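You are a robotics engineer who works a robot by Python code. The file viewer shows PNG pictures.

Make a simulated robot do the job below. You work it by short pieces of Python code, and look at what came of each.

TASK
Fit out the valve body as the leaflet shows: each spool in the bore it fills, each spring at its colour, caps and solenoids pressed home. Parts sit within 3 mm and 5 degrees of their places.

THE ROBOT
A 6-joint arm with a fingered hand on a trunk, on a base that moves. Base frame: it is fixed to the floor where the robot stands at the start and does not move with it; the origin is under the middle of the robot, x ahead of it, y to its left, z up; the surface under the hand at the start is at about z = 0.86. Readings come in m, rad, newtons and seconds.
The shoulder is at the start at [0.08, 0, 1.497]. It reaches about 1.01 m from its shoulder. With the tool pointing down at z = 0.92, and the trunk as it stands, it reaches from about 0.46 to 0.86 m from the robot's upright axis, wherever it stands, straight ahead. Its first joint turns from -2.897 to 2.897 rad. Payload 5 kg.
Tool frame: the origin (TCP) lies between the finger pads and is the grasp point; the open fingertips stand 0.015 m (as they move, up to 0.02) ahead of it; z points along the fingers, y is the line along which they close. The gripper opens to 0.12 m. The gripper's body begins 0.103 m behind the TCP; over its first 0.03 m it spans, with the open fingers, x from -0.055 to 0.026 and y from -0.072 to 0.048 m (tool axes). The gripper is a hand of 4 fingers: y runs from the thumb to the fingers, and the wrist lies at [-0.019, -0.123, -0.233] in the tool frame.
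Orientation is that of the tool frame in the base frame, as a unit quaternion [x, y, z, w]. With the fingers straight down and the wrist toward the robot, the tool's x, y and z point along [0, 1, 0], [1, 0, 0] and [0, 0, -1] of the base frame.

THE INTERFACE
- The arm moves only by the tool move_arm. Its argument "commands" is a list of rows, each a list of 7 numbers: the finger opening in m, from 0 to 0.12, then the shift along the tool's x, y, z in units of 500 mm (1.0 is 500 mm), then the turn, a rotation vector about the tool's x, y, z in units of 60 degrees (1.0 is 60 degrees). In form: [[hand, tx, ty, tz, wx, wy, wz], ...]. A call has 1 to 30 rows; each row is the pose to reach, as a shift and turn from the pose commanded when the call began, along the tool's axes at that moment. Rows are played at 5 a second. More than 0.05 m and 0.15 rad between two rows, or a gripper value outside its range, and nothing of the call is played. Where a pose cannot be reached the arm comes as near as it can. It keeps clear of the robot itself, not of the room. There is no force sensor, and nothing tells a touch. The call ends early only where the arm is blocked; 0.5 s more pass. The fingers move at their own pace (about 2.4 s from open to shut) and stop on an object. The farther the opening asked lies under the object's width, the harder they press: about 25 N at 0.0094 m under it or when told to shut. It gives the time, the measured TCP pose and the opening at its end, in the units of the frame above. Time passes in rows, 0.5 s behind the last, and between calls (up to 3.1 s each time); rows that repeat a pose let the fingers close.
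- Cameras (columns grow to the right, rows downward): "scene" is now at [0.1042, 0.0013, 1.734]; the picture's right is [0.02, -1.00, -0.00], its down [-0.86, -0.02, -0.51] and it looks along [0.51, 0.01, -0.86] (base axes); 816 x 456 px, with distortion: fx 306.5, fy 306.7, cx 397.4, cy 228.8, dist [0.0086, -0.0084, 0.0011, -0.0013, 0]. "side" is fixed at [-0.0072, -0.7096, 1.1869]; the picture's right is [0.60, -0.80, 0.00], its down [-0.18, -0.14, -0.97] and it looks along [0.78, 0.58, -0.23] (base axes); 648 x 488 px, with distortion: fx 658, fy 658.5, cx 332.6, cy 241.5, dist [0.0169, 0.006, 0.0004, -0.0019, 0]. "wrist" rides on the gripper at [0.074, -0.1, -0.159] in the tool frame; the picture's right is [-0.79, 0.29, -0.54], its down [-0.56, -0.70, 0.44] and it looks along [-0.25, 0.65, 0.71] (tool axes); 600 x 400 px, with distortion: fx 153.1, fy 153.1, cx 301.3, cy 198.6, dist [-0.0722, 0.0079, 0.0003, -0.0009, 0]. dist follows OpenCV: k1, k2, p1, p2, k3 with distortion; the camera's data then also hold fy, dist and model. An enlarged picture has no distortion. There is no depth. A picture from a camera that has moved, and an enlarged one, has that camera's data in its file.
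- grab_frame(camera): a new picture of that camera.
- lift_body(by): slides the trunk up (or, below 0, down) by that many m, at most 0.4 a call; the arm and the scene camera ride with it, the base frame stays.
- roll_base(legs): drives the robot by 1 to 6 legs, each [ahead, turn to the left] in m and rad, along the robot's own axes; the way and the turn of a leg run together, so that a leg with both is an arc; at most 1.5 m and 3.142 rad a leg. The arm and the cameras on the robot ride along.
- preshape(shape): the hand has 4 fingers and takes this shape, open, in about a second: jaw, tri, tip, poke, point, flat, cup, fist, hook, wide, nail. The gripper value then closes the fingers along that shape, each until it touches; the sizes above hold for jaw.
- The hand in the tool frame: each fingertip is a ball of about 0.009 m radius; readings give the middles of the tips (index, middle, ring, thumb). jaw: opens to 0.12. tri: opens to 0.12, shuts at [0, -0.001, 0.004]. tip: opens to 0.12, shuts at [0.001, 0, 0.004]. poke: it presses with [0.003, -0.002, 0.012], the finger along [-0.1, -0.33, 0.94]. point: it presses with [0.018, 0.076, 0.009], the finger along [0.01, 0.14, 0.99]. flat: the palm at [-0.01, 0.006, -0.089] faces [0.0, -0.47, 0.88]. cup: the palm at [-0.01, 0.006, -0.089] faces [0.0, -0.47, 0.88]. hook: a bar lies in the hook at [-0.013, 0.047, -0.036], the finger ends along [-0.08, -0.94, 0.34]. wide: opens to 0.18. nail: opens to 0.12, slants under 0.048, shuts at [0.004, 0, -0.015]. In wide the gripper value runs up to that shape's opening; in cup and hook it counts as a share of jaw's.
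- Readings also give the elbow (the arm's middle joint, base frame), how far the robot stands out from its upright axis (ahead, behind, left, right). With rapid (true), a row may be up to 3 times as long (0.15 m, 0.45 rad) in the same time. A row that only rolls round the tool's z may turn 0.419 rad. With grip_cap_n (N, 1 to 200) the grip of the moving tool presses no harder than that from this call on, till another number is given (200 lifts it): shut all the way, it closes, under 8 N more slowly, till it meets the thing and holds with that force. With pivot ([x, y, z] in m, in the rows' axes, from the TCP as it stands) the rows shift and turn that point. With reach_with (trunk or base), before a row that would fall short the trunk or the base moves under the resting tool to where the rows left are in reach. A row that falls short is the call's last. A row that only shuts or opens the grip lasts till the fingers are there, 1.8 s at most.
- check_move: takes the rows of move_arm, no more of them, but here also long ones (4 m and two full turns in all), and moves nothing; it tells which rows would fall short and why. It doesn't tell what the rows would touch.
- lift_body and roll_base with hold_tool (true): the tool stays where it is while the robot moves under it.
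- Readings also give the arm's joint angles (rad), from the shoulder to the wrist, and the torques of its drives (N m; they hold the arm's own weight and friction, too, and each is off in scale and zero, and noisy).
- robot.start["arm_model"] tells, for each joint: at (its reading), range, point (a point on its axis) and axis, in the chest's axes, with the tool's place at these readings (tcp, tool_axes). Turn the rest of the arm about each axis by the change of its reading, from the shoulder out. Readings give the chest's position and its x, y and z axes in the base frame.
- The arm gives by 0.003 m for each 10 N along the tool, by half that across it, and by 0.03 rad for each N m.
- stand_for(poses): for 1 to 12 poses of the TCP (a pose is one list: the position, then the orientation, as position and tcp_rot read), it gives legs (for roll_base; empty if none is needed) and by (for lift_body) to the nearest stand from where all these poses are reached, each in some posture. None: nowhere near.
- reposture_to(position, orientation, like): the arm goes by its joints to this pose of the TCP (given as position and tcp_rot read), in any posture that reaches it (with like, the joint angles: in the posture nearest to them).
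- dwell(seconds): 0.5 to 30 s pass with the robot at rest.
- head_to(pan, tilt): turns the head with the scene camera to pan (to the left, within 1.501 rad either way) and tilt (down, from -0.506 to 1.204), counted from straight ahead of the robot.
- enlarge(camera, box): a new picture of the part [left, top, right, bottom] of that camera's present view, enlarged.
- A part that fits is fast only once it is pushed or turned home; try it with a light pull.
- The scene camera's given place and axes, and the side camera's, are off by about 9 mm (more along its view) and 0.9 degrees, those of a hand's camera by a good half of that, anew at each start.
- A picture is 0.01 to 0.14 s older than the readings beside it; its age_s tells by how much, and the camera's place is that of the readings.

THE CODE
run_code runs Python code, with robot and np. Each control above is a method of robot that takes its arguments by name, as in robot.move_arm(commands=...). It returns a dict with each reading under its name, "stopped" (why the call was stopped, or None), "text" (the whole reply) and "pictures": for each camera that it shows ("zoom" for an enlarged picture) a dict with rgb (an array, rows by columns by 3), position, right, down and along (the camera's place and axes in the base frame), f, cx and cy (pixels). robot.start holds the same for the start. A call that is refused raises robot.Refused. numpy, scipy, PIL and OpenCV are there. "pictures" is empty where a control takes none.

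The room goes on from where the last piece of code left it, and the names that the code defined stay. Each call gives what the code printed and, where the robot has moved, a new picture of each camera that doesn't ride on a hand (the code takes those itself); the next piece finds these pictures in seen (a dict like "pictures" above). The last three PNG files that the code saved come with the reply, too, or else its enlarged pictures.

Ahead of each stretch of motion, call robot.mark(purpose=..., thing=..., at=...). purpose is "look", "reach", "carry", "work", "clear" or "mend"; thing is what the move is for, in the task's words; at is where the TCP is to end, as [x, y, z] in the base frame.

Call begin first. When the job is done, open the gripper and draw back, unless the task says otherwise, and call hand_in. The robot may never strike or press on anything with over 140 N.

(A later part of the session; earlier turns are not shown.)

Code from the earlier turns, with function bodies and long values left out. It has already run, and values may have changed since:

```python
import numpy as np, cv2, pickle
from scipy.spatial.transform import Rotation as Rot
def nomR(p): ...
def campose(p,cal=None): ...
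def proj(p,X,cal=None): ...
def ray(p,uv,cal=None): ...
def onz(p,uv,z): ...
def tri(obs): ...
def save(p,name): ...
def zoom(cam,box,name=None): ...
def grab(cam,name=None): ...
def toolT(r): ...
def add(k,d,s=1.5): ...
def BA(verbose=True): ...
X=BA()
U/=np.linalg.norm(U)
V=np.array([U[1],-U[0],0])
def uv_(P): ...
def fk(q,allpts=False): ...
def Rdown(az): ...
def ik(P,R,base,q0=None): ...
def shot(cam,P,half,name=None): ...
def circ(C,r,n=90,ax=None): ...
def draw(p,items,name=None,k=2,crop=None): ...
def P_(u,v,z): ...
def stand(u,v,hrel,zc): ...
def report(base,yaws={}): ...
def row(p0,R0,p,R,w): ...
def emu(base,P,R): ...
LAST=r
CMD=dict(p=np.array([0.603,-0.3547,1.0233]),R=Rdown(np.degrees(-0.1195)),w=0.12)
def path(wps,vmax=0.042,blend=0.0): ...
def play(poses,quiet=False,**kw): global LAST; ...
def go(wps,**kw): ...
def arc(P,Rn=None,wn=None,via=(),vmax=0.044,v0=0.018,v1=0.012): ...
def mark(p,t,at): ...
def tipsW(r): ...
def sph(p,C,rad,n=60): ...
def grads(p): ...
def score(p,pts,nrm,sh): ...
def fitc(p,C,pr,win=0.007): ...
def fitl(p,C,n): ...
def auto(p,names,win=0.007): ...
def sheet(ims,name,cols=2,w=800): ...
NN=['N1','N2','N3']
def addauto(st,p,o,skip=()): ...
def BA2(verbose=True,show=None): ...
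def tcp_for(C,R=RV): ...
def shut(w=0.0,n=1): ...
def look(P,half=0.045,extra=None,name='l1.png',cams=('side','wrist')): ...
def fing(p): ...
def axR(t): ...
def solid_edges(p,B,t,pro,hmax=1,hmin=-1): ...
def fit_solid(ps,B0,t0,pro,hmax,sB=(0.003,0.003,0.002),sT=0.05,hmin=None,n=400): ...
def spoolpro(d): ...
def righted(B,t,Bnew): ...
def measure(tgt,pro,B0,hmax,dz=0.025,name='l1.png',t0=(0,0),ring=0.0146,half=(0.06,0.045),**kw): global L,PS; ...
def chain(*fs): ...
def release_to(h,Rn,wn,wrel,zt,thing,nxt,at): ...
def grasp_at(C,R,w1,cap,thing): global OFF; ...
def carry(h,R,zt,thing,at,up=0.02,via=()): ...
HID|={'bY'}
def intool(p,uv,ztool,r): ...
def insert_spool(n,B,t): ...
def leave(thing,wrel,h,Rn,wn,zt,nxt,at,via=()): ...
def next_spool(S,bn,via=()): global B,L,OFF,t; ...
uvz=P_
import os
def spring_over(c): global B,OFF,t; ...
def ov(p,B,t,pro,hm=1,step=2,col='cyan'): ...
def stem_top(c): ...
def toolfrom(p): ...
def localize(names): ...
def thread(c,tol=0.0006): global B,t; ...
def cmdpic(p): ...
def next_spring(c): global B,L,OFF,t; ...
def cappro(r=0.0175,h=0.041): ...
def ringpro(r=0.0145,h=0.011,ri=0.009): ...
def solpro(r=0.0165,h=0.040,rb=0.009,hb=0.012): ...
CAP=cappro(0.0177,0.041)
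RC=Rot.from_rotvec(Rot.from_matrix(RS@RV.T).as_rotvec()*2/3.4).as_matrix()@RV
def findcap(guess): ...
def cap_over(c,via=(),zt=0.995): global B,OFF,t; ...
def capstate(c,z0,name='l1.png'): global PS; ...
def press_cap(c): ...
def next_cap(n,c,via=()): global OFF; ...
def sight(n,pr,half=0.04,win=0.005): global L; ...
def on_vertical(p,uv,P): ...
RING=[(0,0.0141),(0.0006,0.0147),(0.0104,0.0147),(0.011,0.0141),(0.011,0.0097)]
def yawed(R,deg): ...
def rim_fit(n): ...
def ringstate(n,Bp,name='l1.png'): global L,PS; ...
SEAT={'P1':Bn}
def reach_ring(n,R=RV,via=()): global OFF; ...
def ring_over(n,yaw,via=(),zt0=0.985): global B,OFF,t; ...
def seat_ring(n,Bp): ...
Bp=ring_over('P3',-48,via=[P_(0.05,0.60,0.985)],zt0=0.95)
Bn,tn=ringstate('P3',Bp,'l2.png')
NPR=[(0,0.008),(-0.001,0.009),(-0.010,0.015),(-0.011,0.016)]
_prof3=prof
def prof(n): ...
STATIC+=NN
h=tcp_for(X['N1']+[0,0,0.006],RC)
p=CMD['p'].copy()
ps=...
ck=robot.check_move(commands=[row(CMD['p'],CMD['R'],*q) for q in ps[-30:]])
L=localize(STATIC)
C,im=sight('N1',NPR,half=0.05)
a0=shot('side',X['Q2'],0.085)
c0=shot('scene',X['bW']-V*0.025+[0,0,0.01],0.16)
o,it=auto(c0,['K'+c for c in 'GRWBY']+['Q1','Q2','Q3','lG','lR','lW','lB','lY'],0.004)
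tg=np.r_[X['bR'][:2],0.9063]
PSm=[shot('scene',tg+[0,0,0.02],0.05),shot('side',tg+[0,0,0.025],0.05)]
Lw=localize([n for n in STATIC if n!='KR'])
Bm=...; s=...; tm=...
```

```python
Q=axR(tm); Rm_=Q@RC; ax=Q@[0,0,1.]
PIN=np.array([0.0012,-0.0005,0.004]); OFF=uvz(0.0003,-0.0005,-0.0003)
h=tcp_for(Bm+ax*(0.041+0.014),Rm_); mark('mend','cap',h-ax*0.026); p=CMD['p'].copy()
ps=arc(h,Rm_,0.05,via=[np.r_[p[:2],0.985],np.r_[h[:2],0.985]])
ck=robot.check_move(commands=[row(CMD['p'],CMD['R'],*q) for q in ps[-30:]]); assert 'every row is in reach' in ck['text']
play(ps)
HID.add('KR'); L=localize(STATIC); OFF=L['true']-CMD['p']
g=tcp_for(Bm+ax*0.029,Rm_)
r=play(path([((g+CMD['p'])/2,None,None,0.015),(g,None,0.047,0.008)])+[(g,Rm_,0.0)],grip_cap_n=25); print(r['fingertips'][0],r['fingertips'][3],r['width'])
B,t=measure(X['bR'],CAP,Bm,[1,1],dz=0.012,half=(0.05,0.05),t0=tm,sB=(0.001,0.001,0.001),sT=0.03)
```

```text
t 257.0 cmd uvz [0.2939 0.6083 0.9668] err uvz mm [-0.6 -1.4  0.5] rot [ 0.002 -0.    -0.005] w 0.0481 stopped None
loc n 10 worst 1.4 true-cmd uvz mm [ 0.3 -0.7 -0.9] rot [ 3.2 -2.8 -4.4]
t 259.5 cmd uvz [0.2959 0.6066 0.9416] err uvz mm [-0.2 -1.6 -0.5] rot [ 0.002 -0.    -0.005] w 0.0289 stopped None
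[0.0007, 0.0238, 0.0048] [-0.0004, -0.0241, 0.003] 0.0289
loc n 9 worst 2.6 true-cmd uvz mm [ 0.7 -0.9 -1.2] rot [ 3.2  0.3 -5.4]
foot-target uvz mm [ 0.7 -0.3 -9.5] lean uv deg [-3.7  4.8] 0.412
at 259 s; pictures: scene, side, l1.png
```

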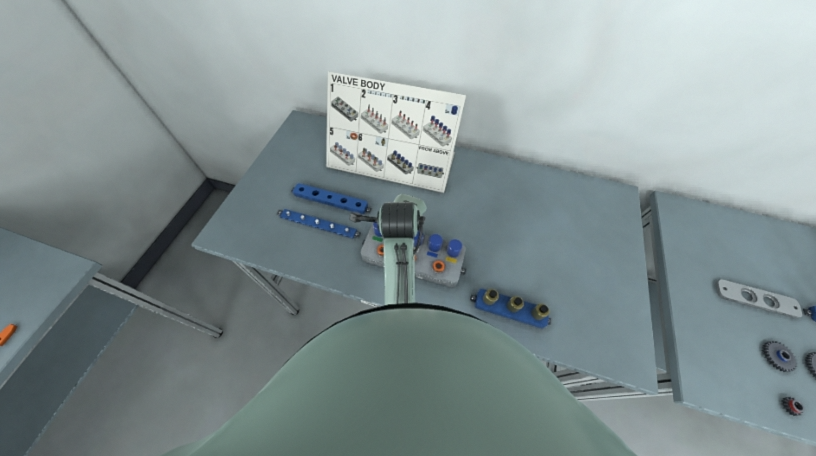

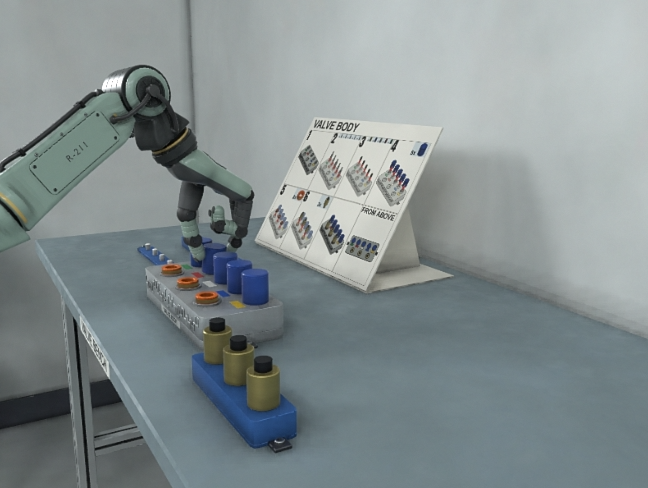

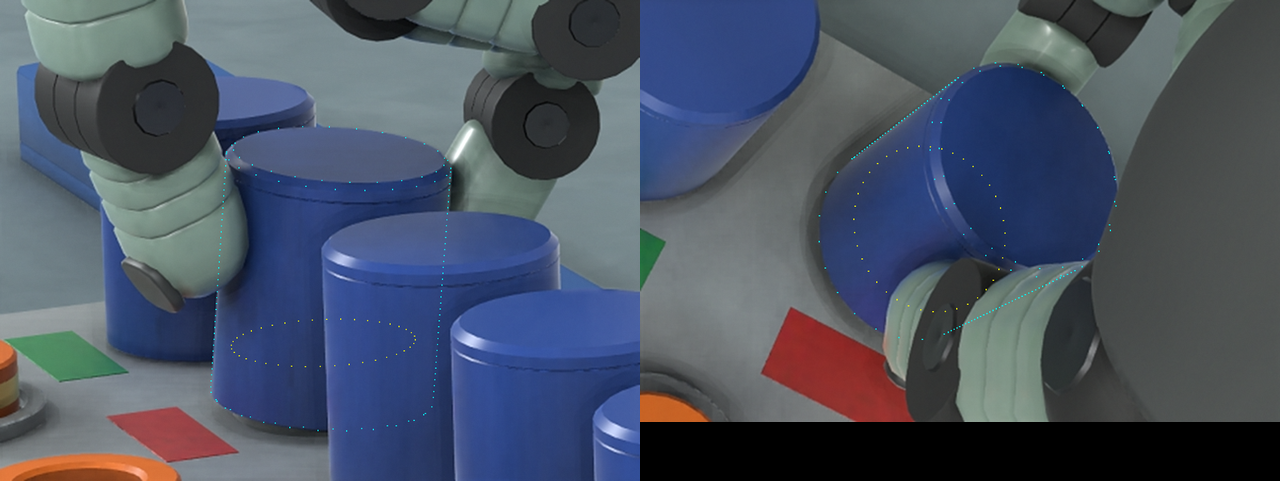

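```python
Pn,Rn=righted(B,t,X['bR']+[0,0,-0.0095])
r=play(chain(lambda:path([((Pn+CMD['p'])/2,Rot.from_matrix([Rn,CMD['R']]).mean().as_matrix(),None,0.003),(Pn,Rn,None,0.003)])))
B,t=measure(X['bR'],CAP,X['bR']+[0,0,-0.0095],[1,1],dz=0.012,half=(0.05,0.05),sB=(0.001,0.001,0.001),sT=0.03)
```

```text
t 260.4 cmd uvz [0.2974 0.6041 0.9419] err uvz mm [-0.7 -0.9 -0.9] rot [ 0.003  0.002 -0.005] w 0.0284 stopped None
loc n 10 worst 2.7 true-cmd uvz mm [ 0.2 -0.4 -0.7] rot [ 4.8  2.7 -5.1]
foot-target uvz mm [ 0.2  0.3 -9. ] lean uv deg [-1.7 -0.1] 0.403
at 260 s; pictures: scene, side, l1.png
```

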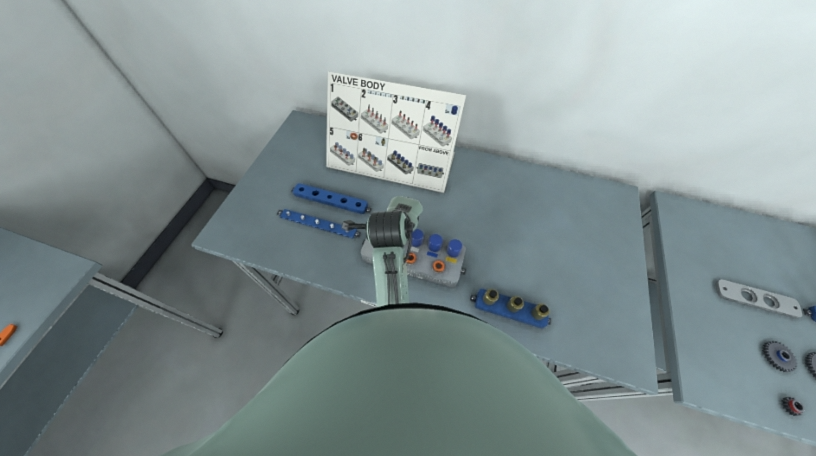

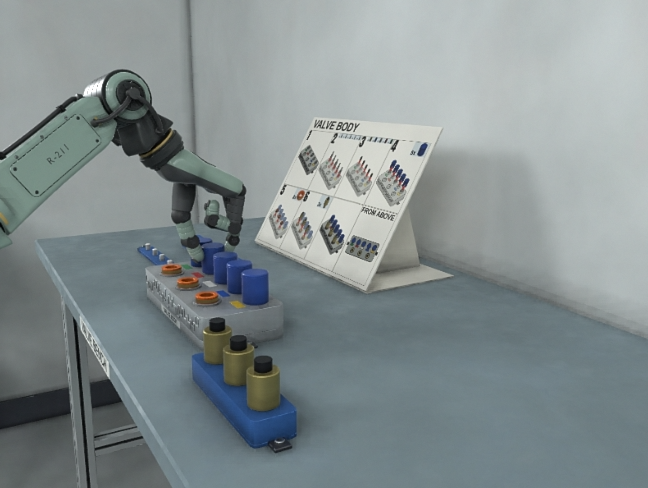

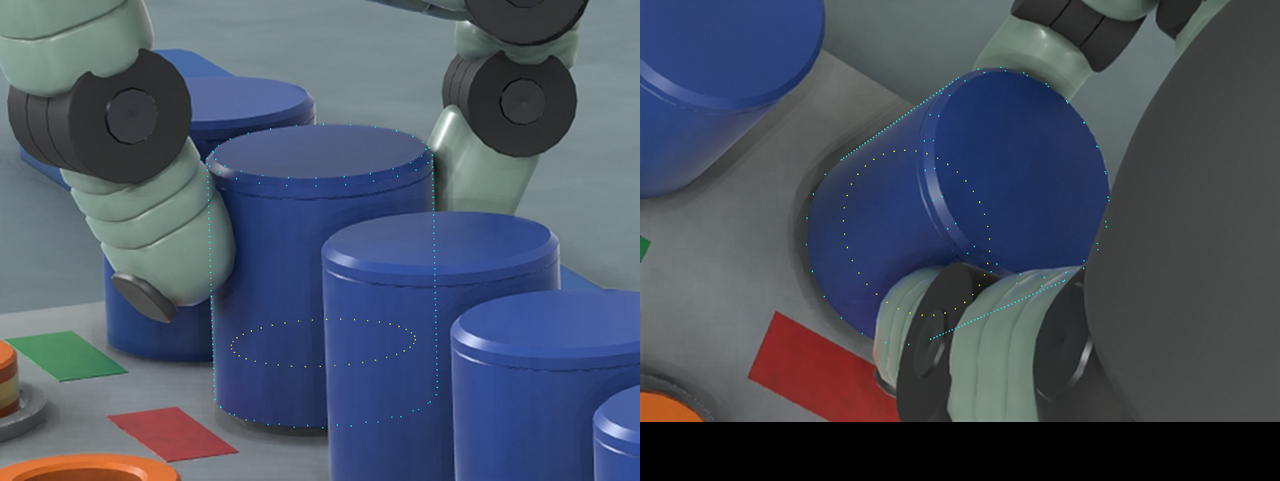

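```python
z0,Rn=righted(B,t*0.6,X['bR']+[0,0,-0.0118])
r=play(path([(z0+[0,0,0.001],Rn,None,0.003),(z0-[0,0,0.009],None,None,0.004)])+[(z0-[0,0,0.009],Rn,0.0)],grip_cap_n=25)
B,t=measure(X['bR'],CAP,X['bR']+[0,0,-0.0118],[1,1],dz=0.012,half=(0.05,0.05),sB=(0.0006,0.0006,0.001),sT=0.02,name='l2.png')
r=go([(z0+[0,0,0.0025],None,None,0.006)])
B,t=measure(X['bR'],CAP,X['bR']+[0,0,-0.011],[1,1],dz=0.012,half=(0.05,0.05),sB=(0.0006,0.0006,0.0015),sT=0.02)
os.remove('l2.png')
```

```text
t 261.5 cmd uvz [0.2977 0.6039 0.9302] err uvz mm [ 1.1 -0.6  6.4] rot [-0.009  0.007 -0.007] w 0.0288 stopped None
loc n 10 worst 2.2 true-cmd uvz mm [ 1.1 -0.1  6.6] rot [-6.9  4.8 -6.1]
foot-target uvz mm [  0.4   0.3 -12. ] lean uv deg [-0.2  0.1] 0.406
t 262.8 cmd uvz [0.2977 0.6039 0.9417] err uvz mm [ 0.1 -0.2 -3.1] rot [ 0.002  0.002 -0.003] w 0.028 stopped None
loc n 10 worst 1.8 true-cmd uvz mm [ 0.7 -0.3 -2.5] rot [ 3.6  2.  -4.1]
foot-target uvz mm [  0.4  -0.1 -11.6] lean uv deg [-0.2  0.4] 0.393
at 263 s; pictures: scene, side, l1.png
```

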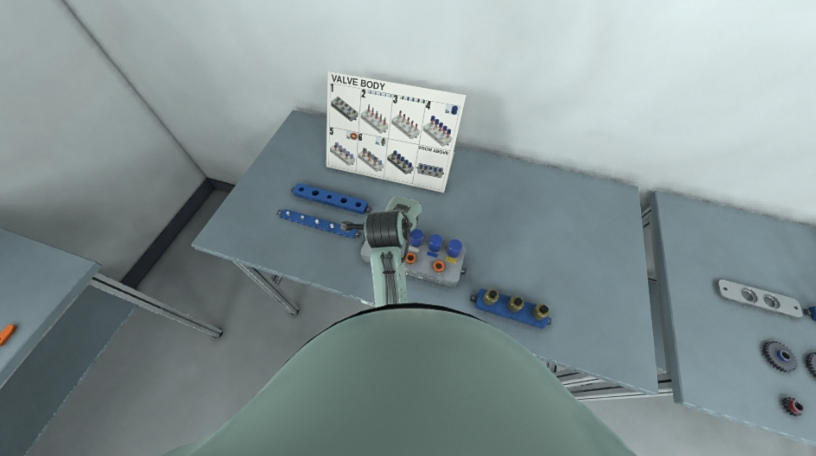

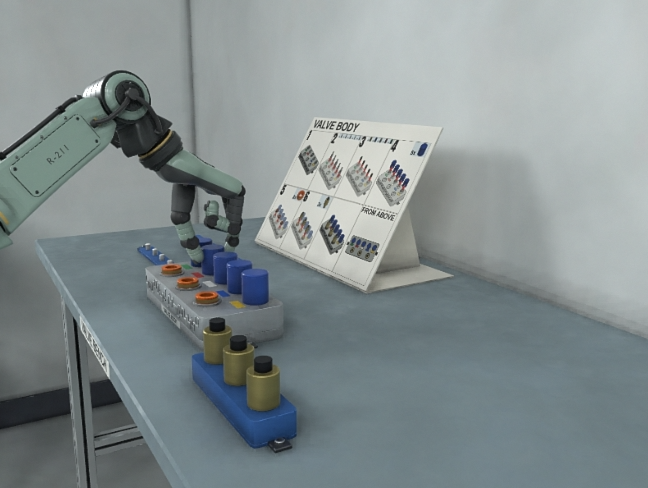

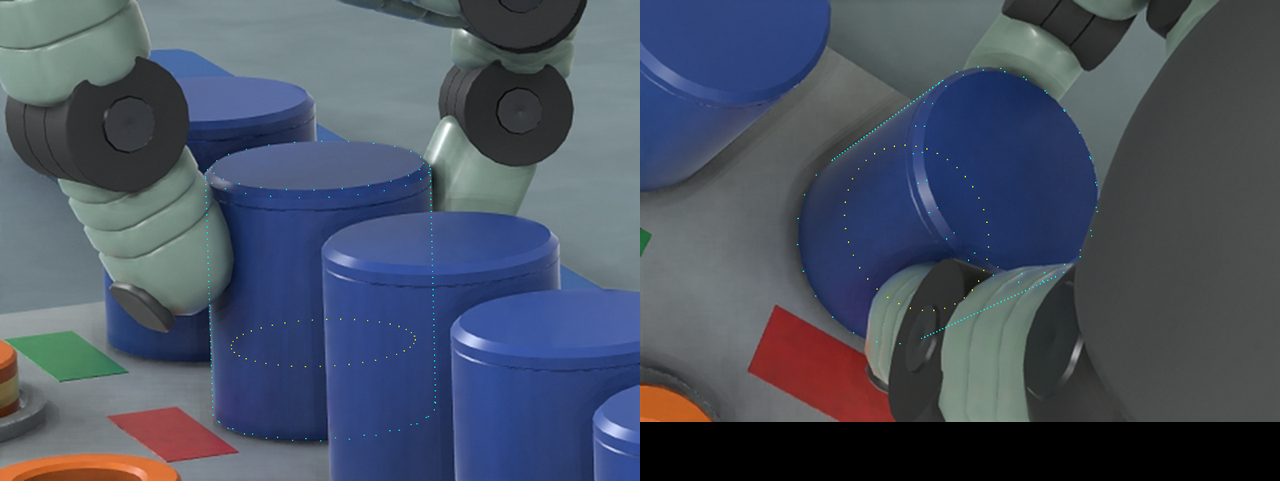

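```python
HID.discard('KR')
PIN=np.array([0.001,-0.0008,0.004])
def fetch_sol(n,thing,wrel,zt,R=RC):
    global OFF,L
    OFF=uvz(0.001,-0.0008,-0.0003); h=tcp_for(X[n]+[0,0,0.006],R)
    leave(thing,wrel,h,R,0.046,zt,'solenoid',h-[0,0,0.026])
    L=localize(STATIC); L0=L; HID.add(n)
    p=L['corr'](shot('wrist',X[n],0.05)); uv,s,sc=fitc(p,X[n],NPR,0.004); C=onz(p,uv,X[n][2]); print(n,'seen - model',np.round(uv_(C-X[n])*1000,1),round(float(s),3))
    if np.linalg.norm(C-X[n])>0.003 or s<0.15: draw(p,[(circ(C,0.009,30),'cyan')],'l1.png'); raise RuntimeError('check')
    g=grasp_at(C-[0,0,0.020],R,0.044,20,'solenoid')
    assert 0.024<LAST['width']<0.034
def sol_over(q,yaw,zfoot,zt=1.0):
    global OFF
    R=yawed(RC,yaw); OFF=uvz(0.0007,-0.0005,0); h=tcp_for(X[q]+[0,0,zfoot+0.025],R); g=CMD['p'].copy()
    ps=chain(lambda:path([(g+[0,0,0.008],None,None,0.008),(g+[0,0,0.032],None,None,0.012)]),lambda:arc(h,R,via=[np.r_[g[:2],zt],np.r_[h[:2],zt]]))
    ck=robot.check_move(commands=[row(CMD['p'],CMD['R'],*p) for p in ps[-30:]]); assert 'every row is in reach' in ck['text'],ck['text']
    mark('carry','solenoid',np.r_[h[:2],0.946]); r=play(ps); print(r['fingertips'][0],r['fingertips'][3],r['width']); HID.add(q)
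fetch_sol('N1','cap',0.046,0.985)
sol_over('Q1',0,0.034)
a,b=look(X['Q1']+[0,0,0.03],0.06)
```

```text
t 267.9 cmd uvz [0.0163 0.5084 0.9451] err uvz mm [-1.  -3.5 -2. ] rot [0.005 0.002 0.001] w 0.0476 stopped None
loc n 13 worst 2.3 true-cmd uvz mm [ 0.6 -2.8 -2.4] rot [1.9 4.2 1.1]
N1 seen - model [ 0.4 -0.   0. ] 0.233
t 270.8 cmd uvz [0.0171 0.5104 0.9212] err uvz mm [-0.5 -1.1 -1.4] rot [ 0.005  0.002 -0.002] w 0.0273 stopped None
[0.0008, 0.0188, 0.0049] [0.0003, -0.0266, 0.0034] 0.0273
t 274.1 cmd uvz [0.3235 0.5464 0.9802] err uvz mm [-1.5 -0.4 -1.1] rot [ 0.005  0.002 -0.002] w 0.0262 stopped None
[0.0008, 0.0188, 0.0049] [-0.0005, -0.0254, 0.0034] 0.0262
at 274 s; pictures: scene, side, l1.png
```

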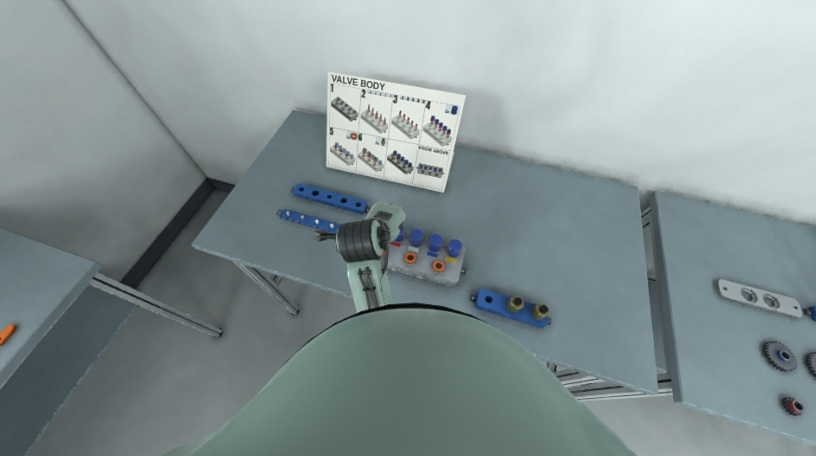

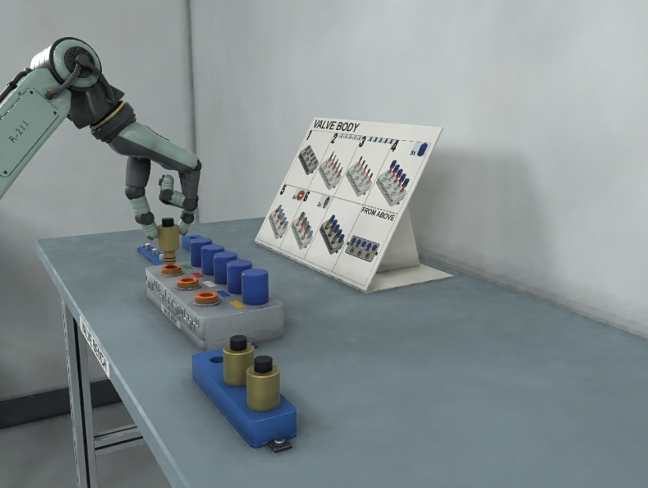

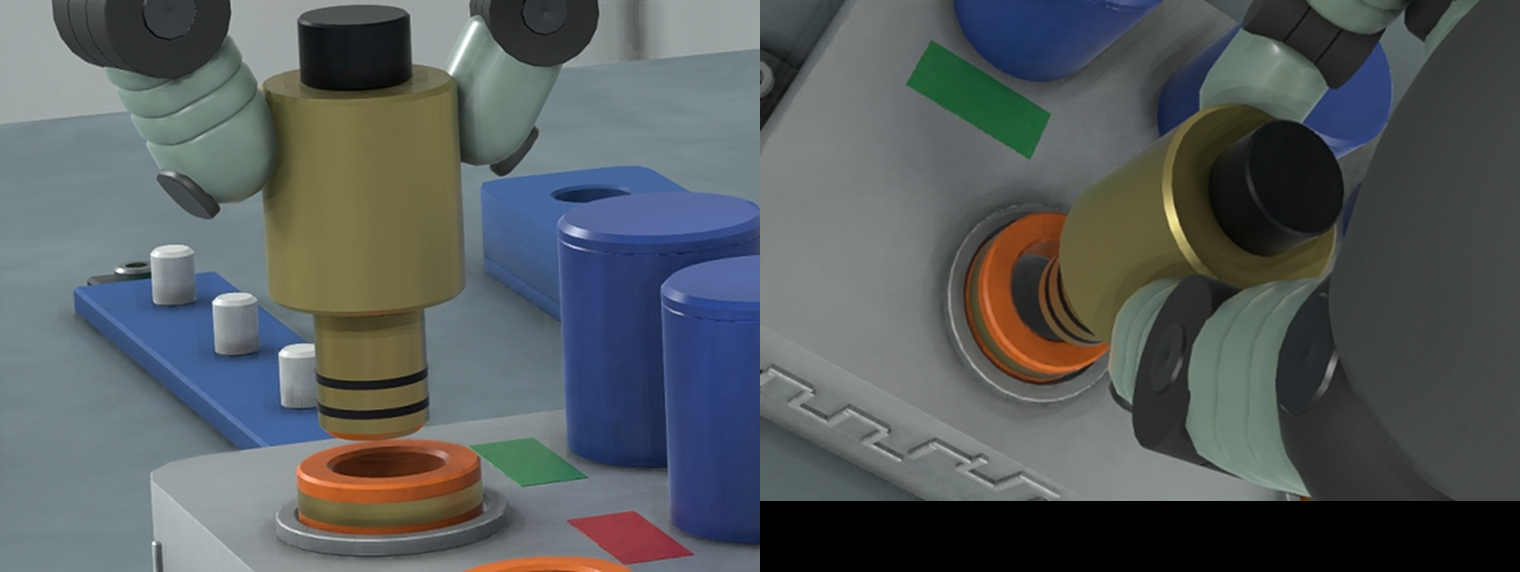

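```python
def solp(n=0.022,h=0.036,hb=0.010,rn=0.0089): return [(0,rn-0.0015),(0.0015,rn),(n,rn),(n,0.015),(n+0.001,0.016),(n+h-0.001,0.016),(n+h,0.015),(n+h,0.009),(n+h+hb-0.0007,0.009),(n+h+hb,0.0083)]
SOL=solp()
def sol_measure(q,z0,**kw):
    global B,t,Br
    B,t=measure(X[q],SOL,X[q]+[0,0,z0],[1,1],dz=0.028,half=(0.062,0.05),**kw)
    Br,tr,s=fit_solid(PS,X[q]-[0,0,0.011],[0,0],RING,[1,1],hmin=[0.004,0.004],sB=(0.0006,0.0006,0.0003),sT=0.003,n=100); Br=Br+[0,0,0.011]
    print('ring - model',np.round(uv_(Br-X[q])*1000,1),'nose - ring',np.round(uv_(B-Br)*1000,1))
    sheet([draw(p,[ov(p,B,t,SOL),ov(p,Br-[0,0,0.011],[0,0],RING,col='white')]) for p in PS],'l1.png',w=800)
sol_measure('Q1',0.008,sB=(0.003,0.003,0.002),sT=0.03)
```

```text
loc n 5 worst 1.7 true-cmd uvz mm [-0.  -1.5 -1.9] rot [ 3.9  1.3 -0.3]
foot-target uvz mm [-1.7 -2.5  8.4] lean uv deg [0.2 0. ] 0.483
ring - model [ 0.7  0.1 -0.3] nose - ring [-2.4 -2.6  8.7]
at 274 s; pictures: l1.png
```

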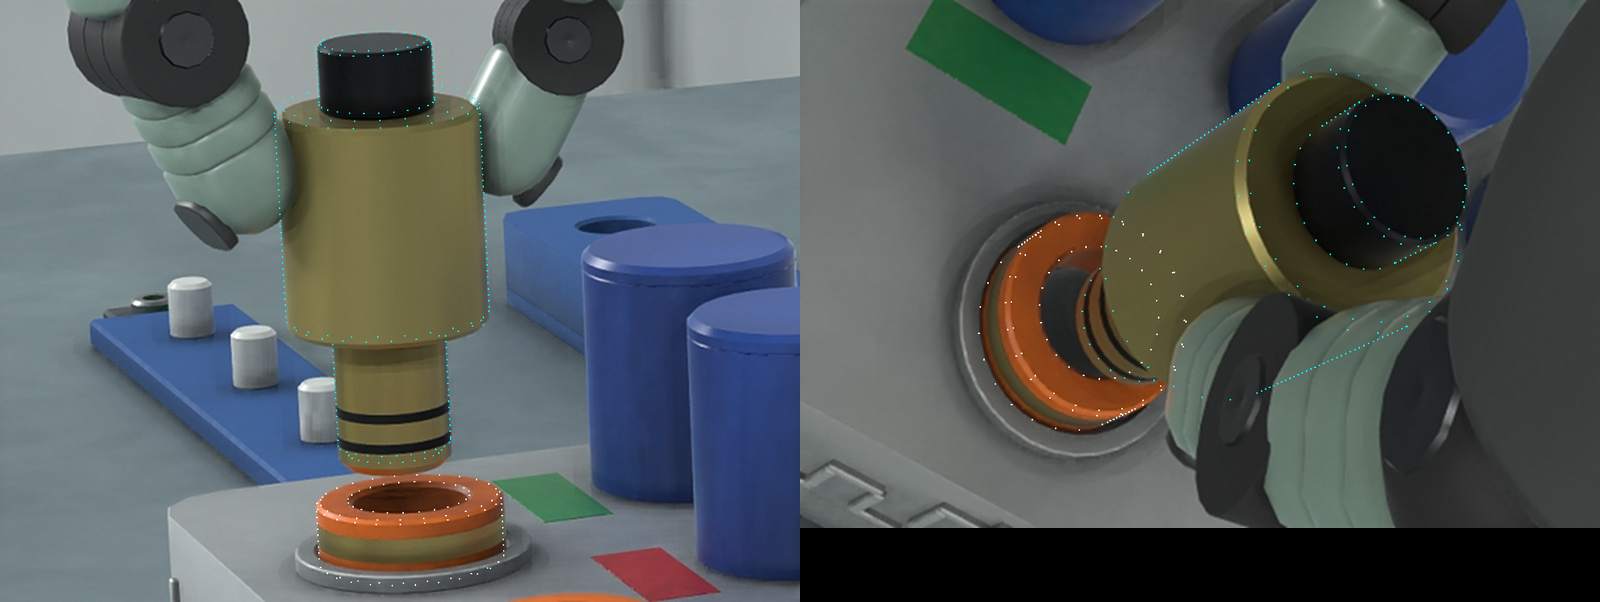

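```python
SOL=solp(0.024,0.0355,0.0105); B=B-[0,0,0.002]
def solstate(q,z0,name='l2.png'):
    global PS
    tgt=X[q]; p=shot('side',tgt+[0,0,0.024],0.055)
    Bn,tn,s=fit_solid([p],np.r_[AIM[:2],tgt[2]+z0],[0,0],SOL,[1],hmin=[0.0235],sB=(0.0003,0.0003,0.003),sT=0.012,n=200); print('nose - ring top',np.round(uv_(Bn-AIM)*1000,1),np.round(np.degrees(tn),1),round(s,3))
    if name: draw(p,[ov(p,Bn,tn,SOL)],name,k=1)
    return Bn[2]-tgt[2]
def sol_enter(q,pn):
    global AIM,B,t
    AIM=np.r_[((Br+X[pn])/2)[:2],X[q][2]]
    if np.linalg.norm((B-AIM)[:2])>0.0009:
        Pn,Rn=righted(B,t,AIM+[0,0,0.002]); go([(Pn,Rn,None,0.005)])
        B,t=measure(X[q],SOL,AIM+[0,0,0.002],[1,1],dz=0.028,half=(0.062,0.05),sB=(0.001,0.001,0.001),sT=0.015,n=150)
        print('off aim',np.round(uv_(B-AIM)*1000,1))
        if np.linalg.norm((B-AIM)[:2])>0.0016: return None
    Pn,Rn=righted(B,t*0,AIM+[0,0,0.0008]); mark('work','solenoid',Pn-[0,0,0.025])
    r=go([(Pn,Rn,None,0.003),(Pn-[0,0,0.015],None,None,0.003)]); print(r['fingertips'][0],r['fingertips'][3],r['width'])
    return solstate(q,-0.013)
z=sol_enter('Q1','P1')
```

```text
t 274.9 cmd uvz [0.3258 0.5491 0.9758] err uvz mm [ 0.8 -1.3 -0.1] rot [ 0.005 -0.001  0.001] w 0.0262 stopped None
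loc n 5 worst 2.7 true-cmd uvz mm [ 0.5 -0.7 -1.3] rot [ 2.8 -1.1  0.2]
foot-target uvz mm [1.3 0.9 2.8] lean uv deg [0.  0.1] 0.54
off aim [0.6 0.6 2.8]
t 276.3 cmd uvz [0.3252 0.5485 0.9587] err uvz mm [-0.9 -1.4 -0.6] rot [ 0.005 -0.001 -0.002] w 0.0262 stopped None
[0.0008, 0.0188, 0.0049] [-0.0005, -0.0254, 0.0034] 0.0262
nose - ring top [  0.    0.1 -13. ] [-0.6 -0.7] 0.263
at 276 s; pictures: scene, side, l1.png, l2.png
```

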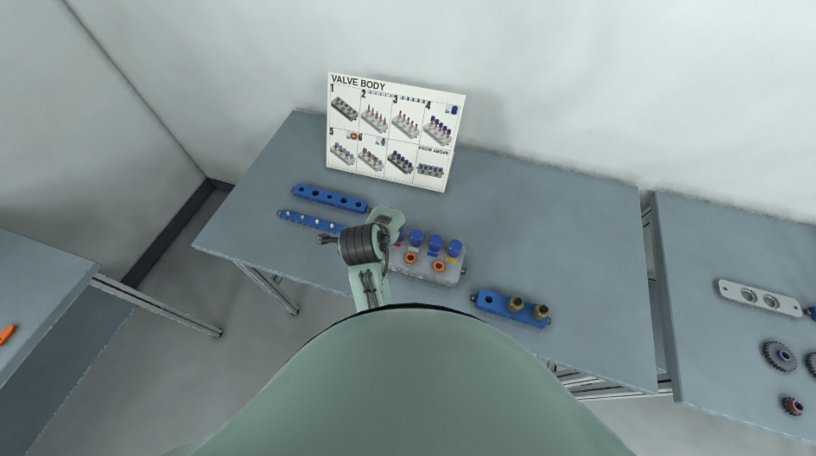

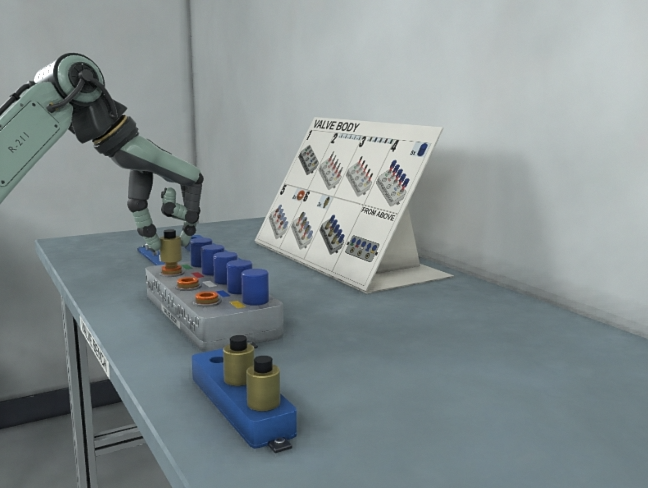

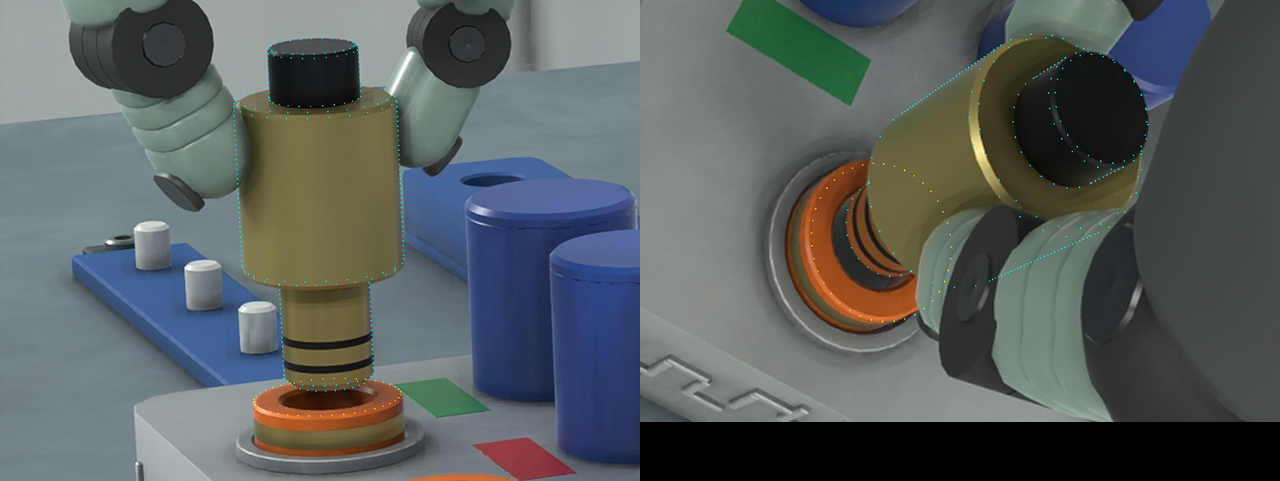

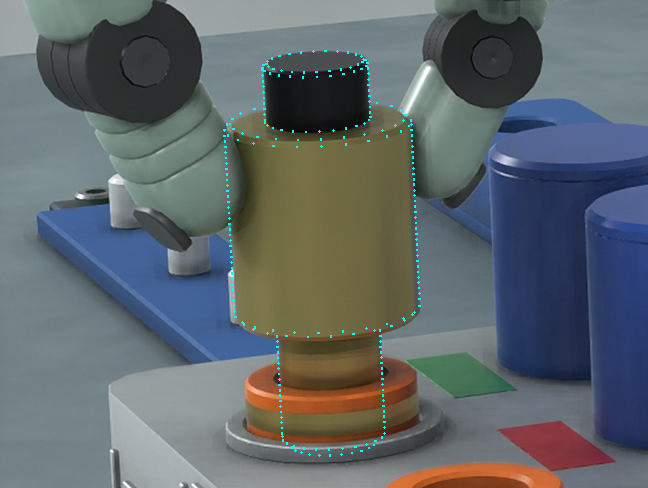

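```python
def sol_press(q,z,over=0.009):
    z0=CMD['p']-[0,0,0.024+z]
    r=play(path([(z0-[0,0,over],None,None,0.004)])+[(z0-[0,0,over],CMD['R'],0.0)],grip_cap_n=25); print(r['fingertips'][0],r['fingertips'][3],r['joint torques']); z1=solstate(q,-0.023,'l1.png')
    if z1>-0.0228: return False
    r=go([(z0+[0,0,0.0025],None,None,0.006)]); print(r['joint torques']); z2=solstate(q,-0.023,'l2.png')
    return z2<z1+0.0008
print(sol_press('Q1',z))
```

```text
t 278.1 cmd uvz [0.3252 0.5485 0.9387] err uvz mm [ 2.2 -0.5  8.8] rot [-0.004  0.002  0.005] w 0.0233 stopped None
[0.0027, 0.0177, 0.0036] [-0.0069, -0.0243, 0.0026] [0.87, 2.27, -0.23, 1.24, -0.84, -0.98, -0.18]
nose - ring top [ -0.    0.2 -22.9] [-0.5 -0.6] 0.27
t 278.8 cmd uvz [0.3252 0.5485 0.9502] err uvz mm [ 2.8 -2.1 -0.8] rot [0.006 0.002 0.007] w 0.0227 stopped None
[2.44, 7.61, -0.16, 7.18, -2.3, 1.7, -0.15]
nose - ring top [ -0.    0.2 -22.9] [-0.5 -0.6] 0.268
True
at 279 s; pictures: scene, side, l1.png, l2.png
```

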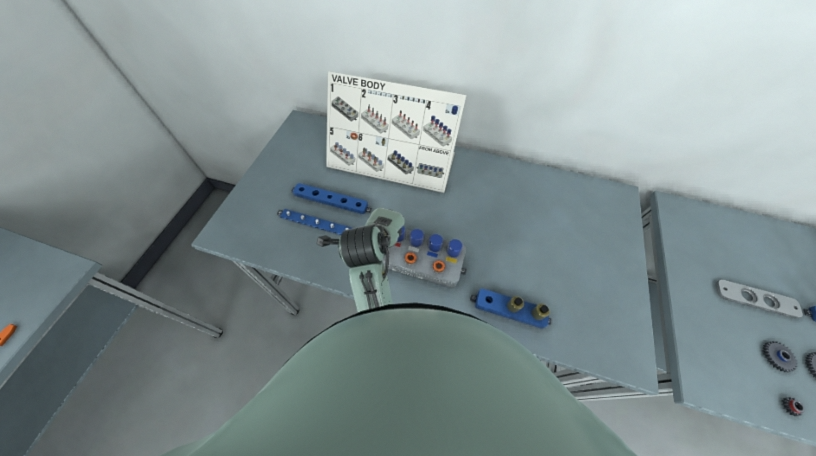

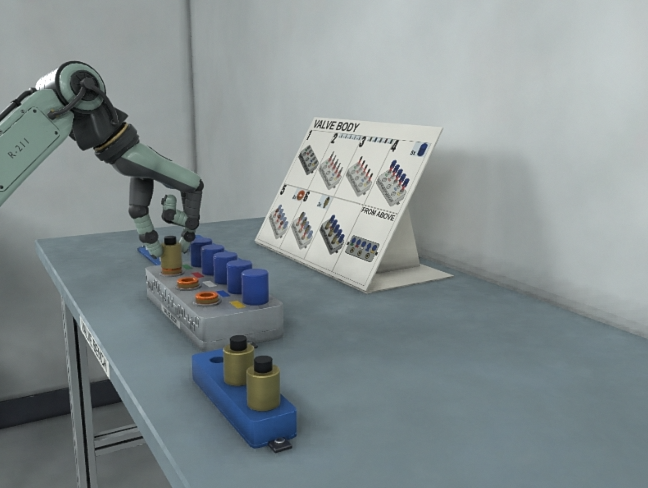

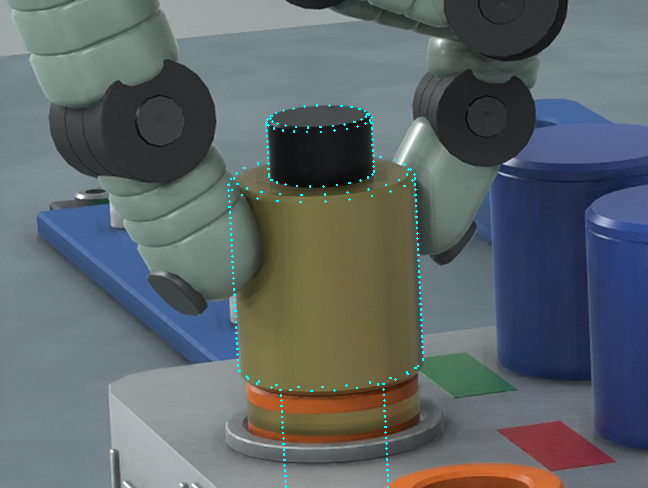

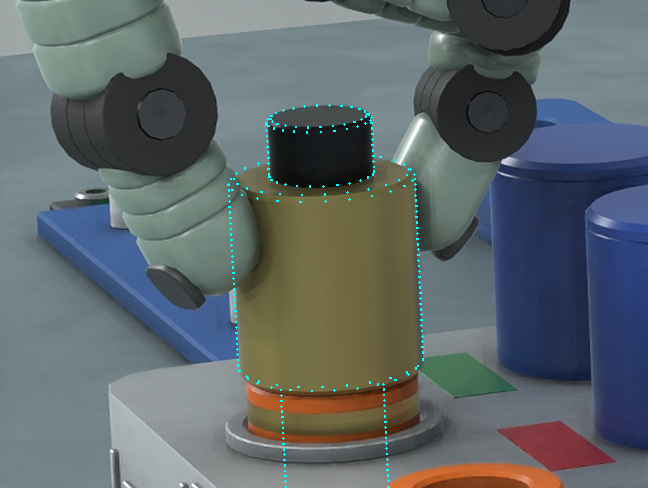

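```python
r=go([(CMD['p']+[0,0,0.0025],None,None,0.004)]); print(r['fingertips'][0],r['fingertips'][3],r['joint torques']); z2=solstate('Q1',-0.0225,'l2.png')
L=localize(STATIC)
p=shot('side',X['Q1'],0.022); q=L['corr'](shot('wrist',X['Q1']+[0,0,0.02],0.05)); sheet([draw(p,[]),draw(q,[])],'l1.png',w=640)
```

```text
t 279.3 cmd uvz [0.3252 0.5485 0.9527] err uvz mm [ 2.8 -2.  -3.1] rot [0.008 0.001 0.005] w 0.0225 stopped None
[0.0029, 0.0181, 0.0048] [-0.0048, -0.025, 0.0028] [2.21, 8.69, -0.09, 7.75, -2.23, 2.5, -0.06]
nose - ring top [  0.2   0.2 -23. ] [-0.4 -0.6] 0.268
loc n 5 worst 2.0 true-cmd uvz mm [ 2.1 -0.1 -4.3] rot [6.3 2.3 4.9]
at 279 s; pictures: scene, side, l2.png, l1.png
```

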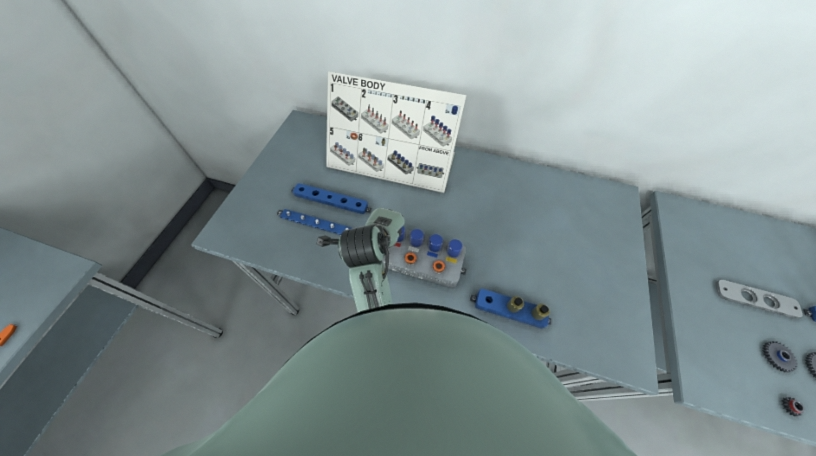

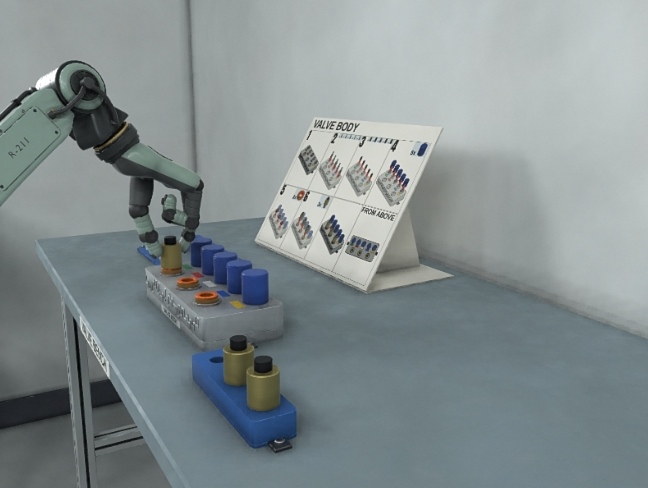

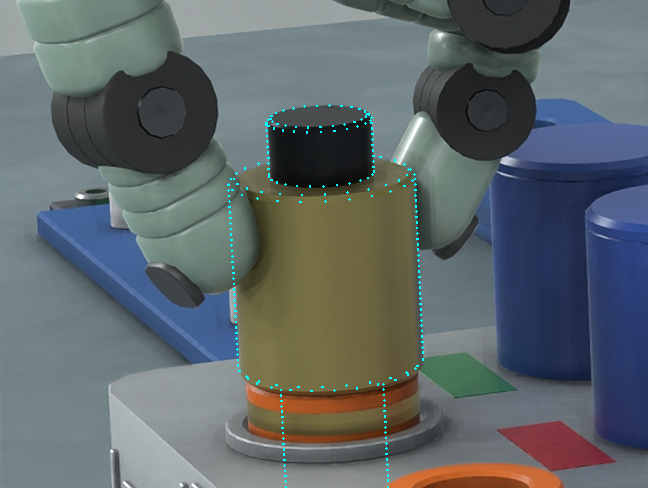

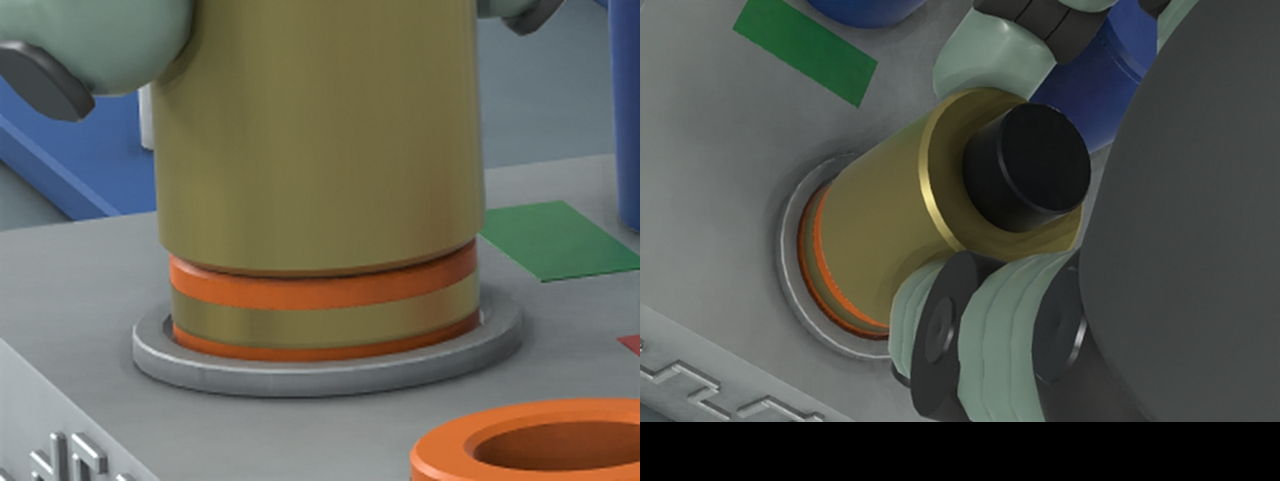

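```python
PIN=np.array([0.0018,-0.0008,0.004])
def ok_rows(ps):
    ck=robot.check_move(commands=[row(CMD['p'],CMD['R'],*p) for p in ps[-30:]]); return 'every row is in reach' in ck['text']
Rk=yawed(RC,-25); hh=np.r_[X['N2'][:2],0.945]
print(ok_rows(arc(hh,Rk,0.046,via=[np.r_[CMD['p'][:2],0.995],np.r_[hh[:2],0.995]])), ok_rows([(np.r_[hh[:2],z],Rk,0.04) for z in (0.92,1.0)]))
assert ok_rows([(np.r_[hh[:2],z],Rk,0.04) for z in (0.92,1.0)])
fetch_sol('N2','solenoid',0.041,0.995,Rk)
sol_over('Q2',-40,0.024+0.005)
sol_measure('Q2',0.005,sB=(0.003,0.003,0.002),sT=0.03)
```

```text
True False
Traceback (most recent call last):
  File "code82", line 7, in <module>
    assert ok_rows([(np.r_[hh[:2],z],Rk,0.04) for z in (0.92,1.0)])
           ~~~~~~~^^^^^^^^^^^^^^^^^^^^^^^^^^^^^^^^^^^^^^^^^^^^^^^^^
AssertionError
at 279 s; pictures: scene, side
```

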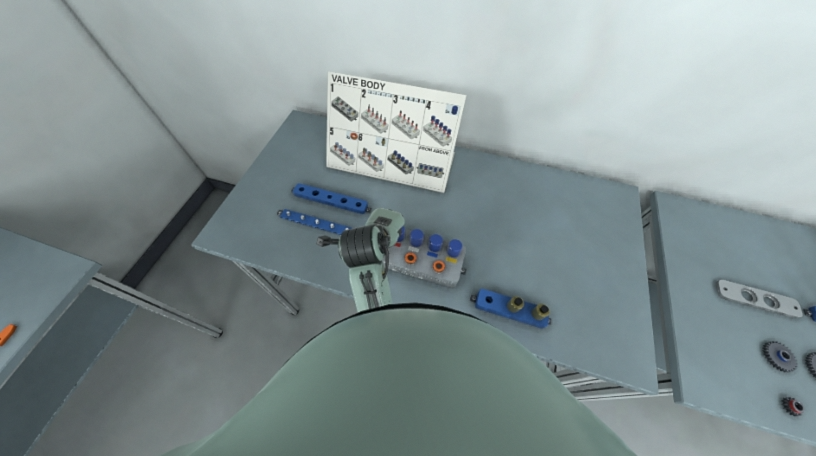

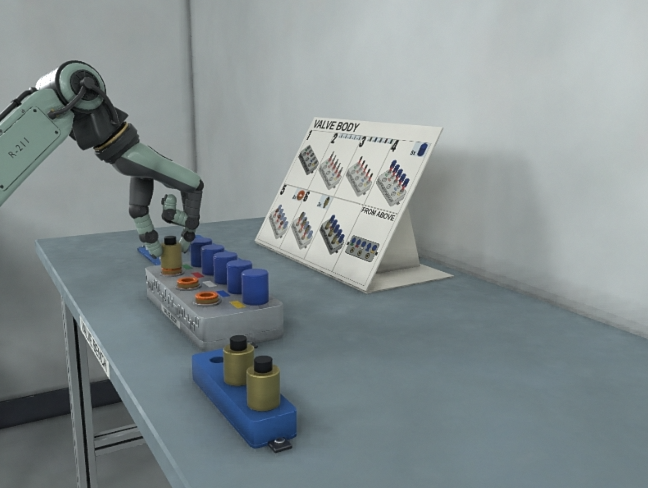

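```python
bs=(0.1326,0.0788,-0.1195,1.4247)
for yaw in (0,-25):
    Rk=yawed(RC,yaw)
    rows=[(np.r_[CMD['p'][:2],0.995],CMD['R'],0.04),(np.r_[hh[:2],0.995],Rk,0.04),(np.r_[hh[:2],0.92],Rk,0.04),(np.r_[hh[:2],1.0],Rk,0.04)]
    for y2 in (-30,-40):
        R2=yawed(RC,y2); rr=rows+[(np.r_[X['Q2'][:2],1.0],R2,0.04),(np.r_[X['Q2'][:2],0.937],R2,0.04)]
        ck=robot.check_move(commands=[row(CMD['p'],CMD['R'],*p) for p in rr]); print(yaw,y2,ck['text'].split('fingertips')[0][:400])
        print([np.round(ik(P,R,bs)[0][[3,5]],2) for P,R,w in rr])
save(grab('side'),'l1.png')
```

```text
0 -30 every row is in reach

[array([ 2.37, -1.72]), array([ 2.37, -1.79]), array([ 2.22, -1.56]), array([ 2.38, -1.81]), array([ 2.38, -1.9 ]), array([ 2.26, -1.72])]
0 -40 every row is in reach

[array([ 2.37, -1.72]), array([ 2.37, -1.79]), array([ 2.22, -1.56]), array([ 2.38, -1.81]), array([ 2.33, -1.99]), array([ 2.22, -1.83])]
-25 -30 every row is in reach

[array([ 2.37, -1.72]), array([ 2.46, -1.66]), array([ 2.3, -1.4]), array([ 2.46, -1.68]), array([ 2.38, -1.9 ]), array([ 2.26, -1.72])]
-25 -40 every row is in reach

[array([ 2.37, -1.72]), array([ 2.46, -1.66]), array([ 2.3, -1.4]), array([ 2.46, -1.68]), array([ 2.33, -1.99]), array([ 2.22, -1.83])]
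at 279 s; pictures: scene, side, l1.png
```

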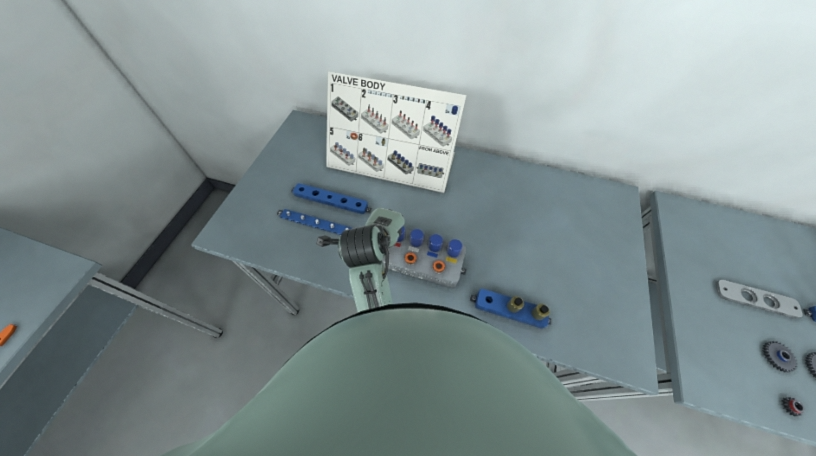

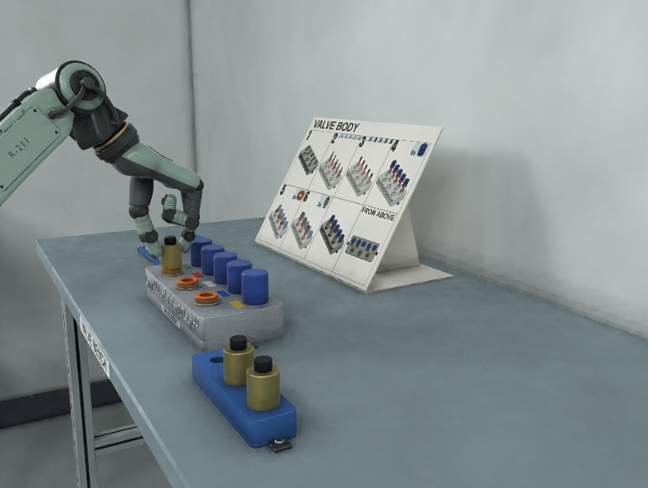

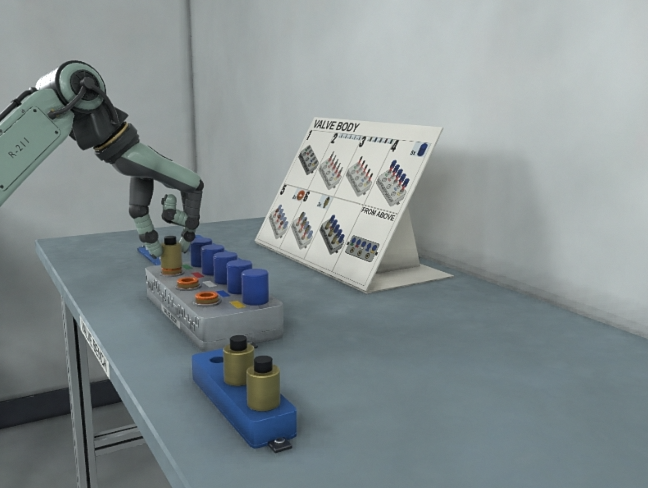

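```python
fetch_sol('N2','solenoid',0.041,0.99,RC)
a0=shot('side',X['Q1']+[0,0,0.02],0.07,'l2.png')
sol_over('Q2',-37,0.024+0.005,zt=0.992)
sol_measure('Q2',0.005,sB=(0.003,0.003,0.002),sT=0.03)
```

```text
t 284.1 cmd uvz [-0.0465  0.5085  0.9451] err uvz mm [ 1.  -2.4 -2.1] rot [0.004 0.003 0.001] w 0.0449 stopped None
loc n 11 worst 45.4 true-cmd uvz mm [ 2.  -1.  -2.3] rot [1.9 5.4 0.7]
N2 seen - model [0.5 0.3 0. ] 0.238
t 286.5 cmd uvz [-0.047   0.5091  0.9211] err uvz mm [ 1.8 -1.5 -1. ] rot [0.005 0.002 0.001] w 0.026 stopped None
[0.0013, 0.0201, 0.0054] [0.0004, -0.0253, 0.0031] 0.026
t 289.9 cmd uvz [0.243  0.5457 0.975 ] err uvz mm [ 0.8 -0.7 -0.9] rot [0.002 0.001 0.003] w 0.0254 stopped None
[0.0013, 0.0201, 0.0054] [0.0, -0.025, 0.0031] 0.0254
loc n 6 worst 5.7 true-cmd uvz mm [ 0.5 -0.2 -1.6] rot [1.4 2.3 3.3]
foot-target uvz mm [ 0.3 -1.3  2.3] lean uv deg [0.3 0.3] 0.533
ring - model [ 0.6 -0.1 -0.2] nose - ring [-0.3 -1.2  2.5]
at 290 s; pictures: scene, side, l2.png, l1.png
```

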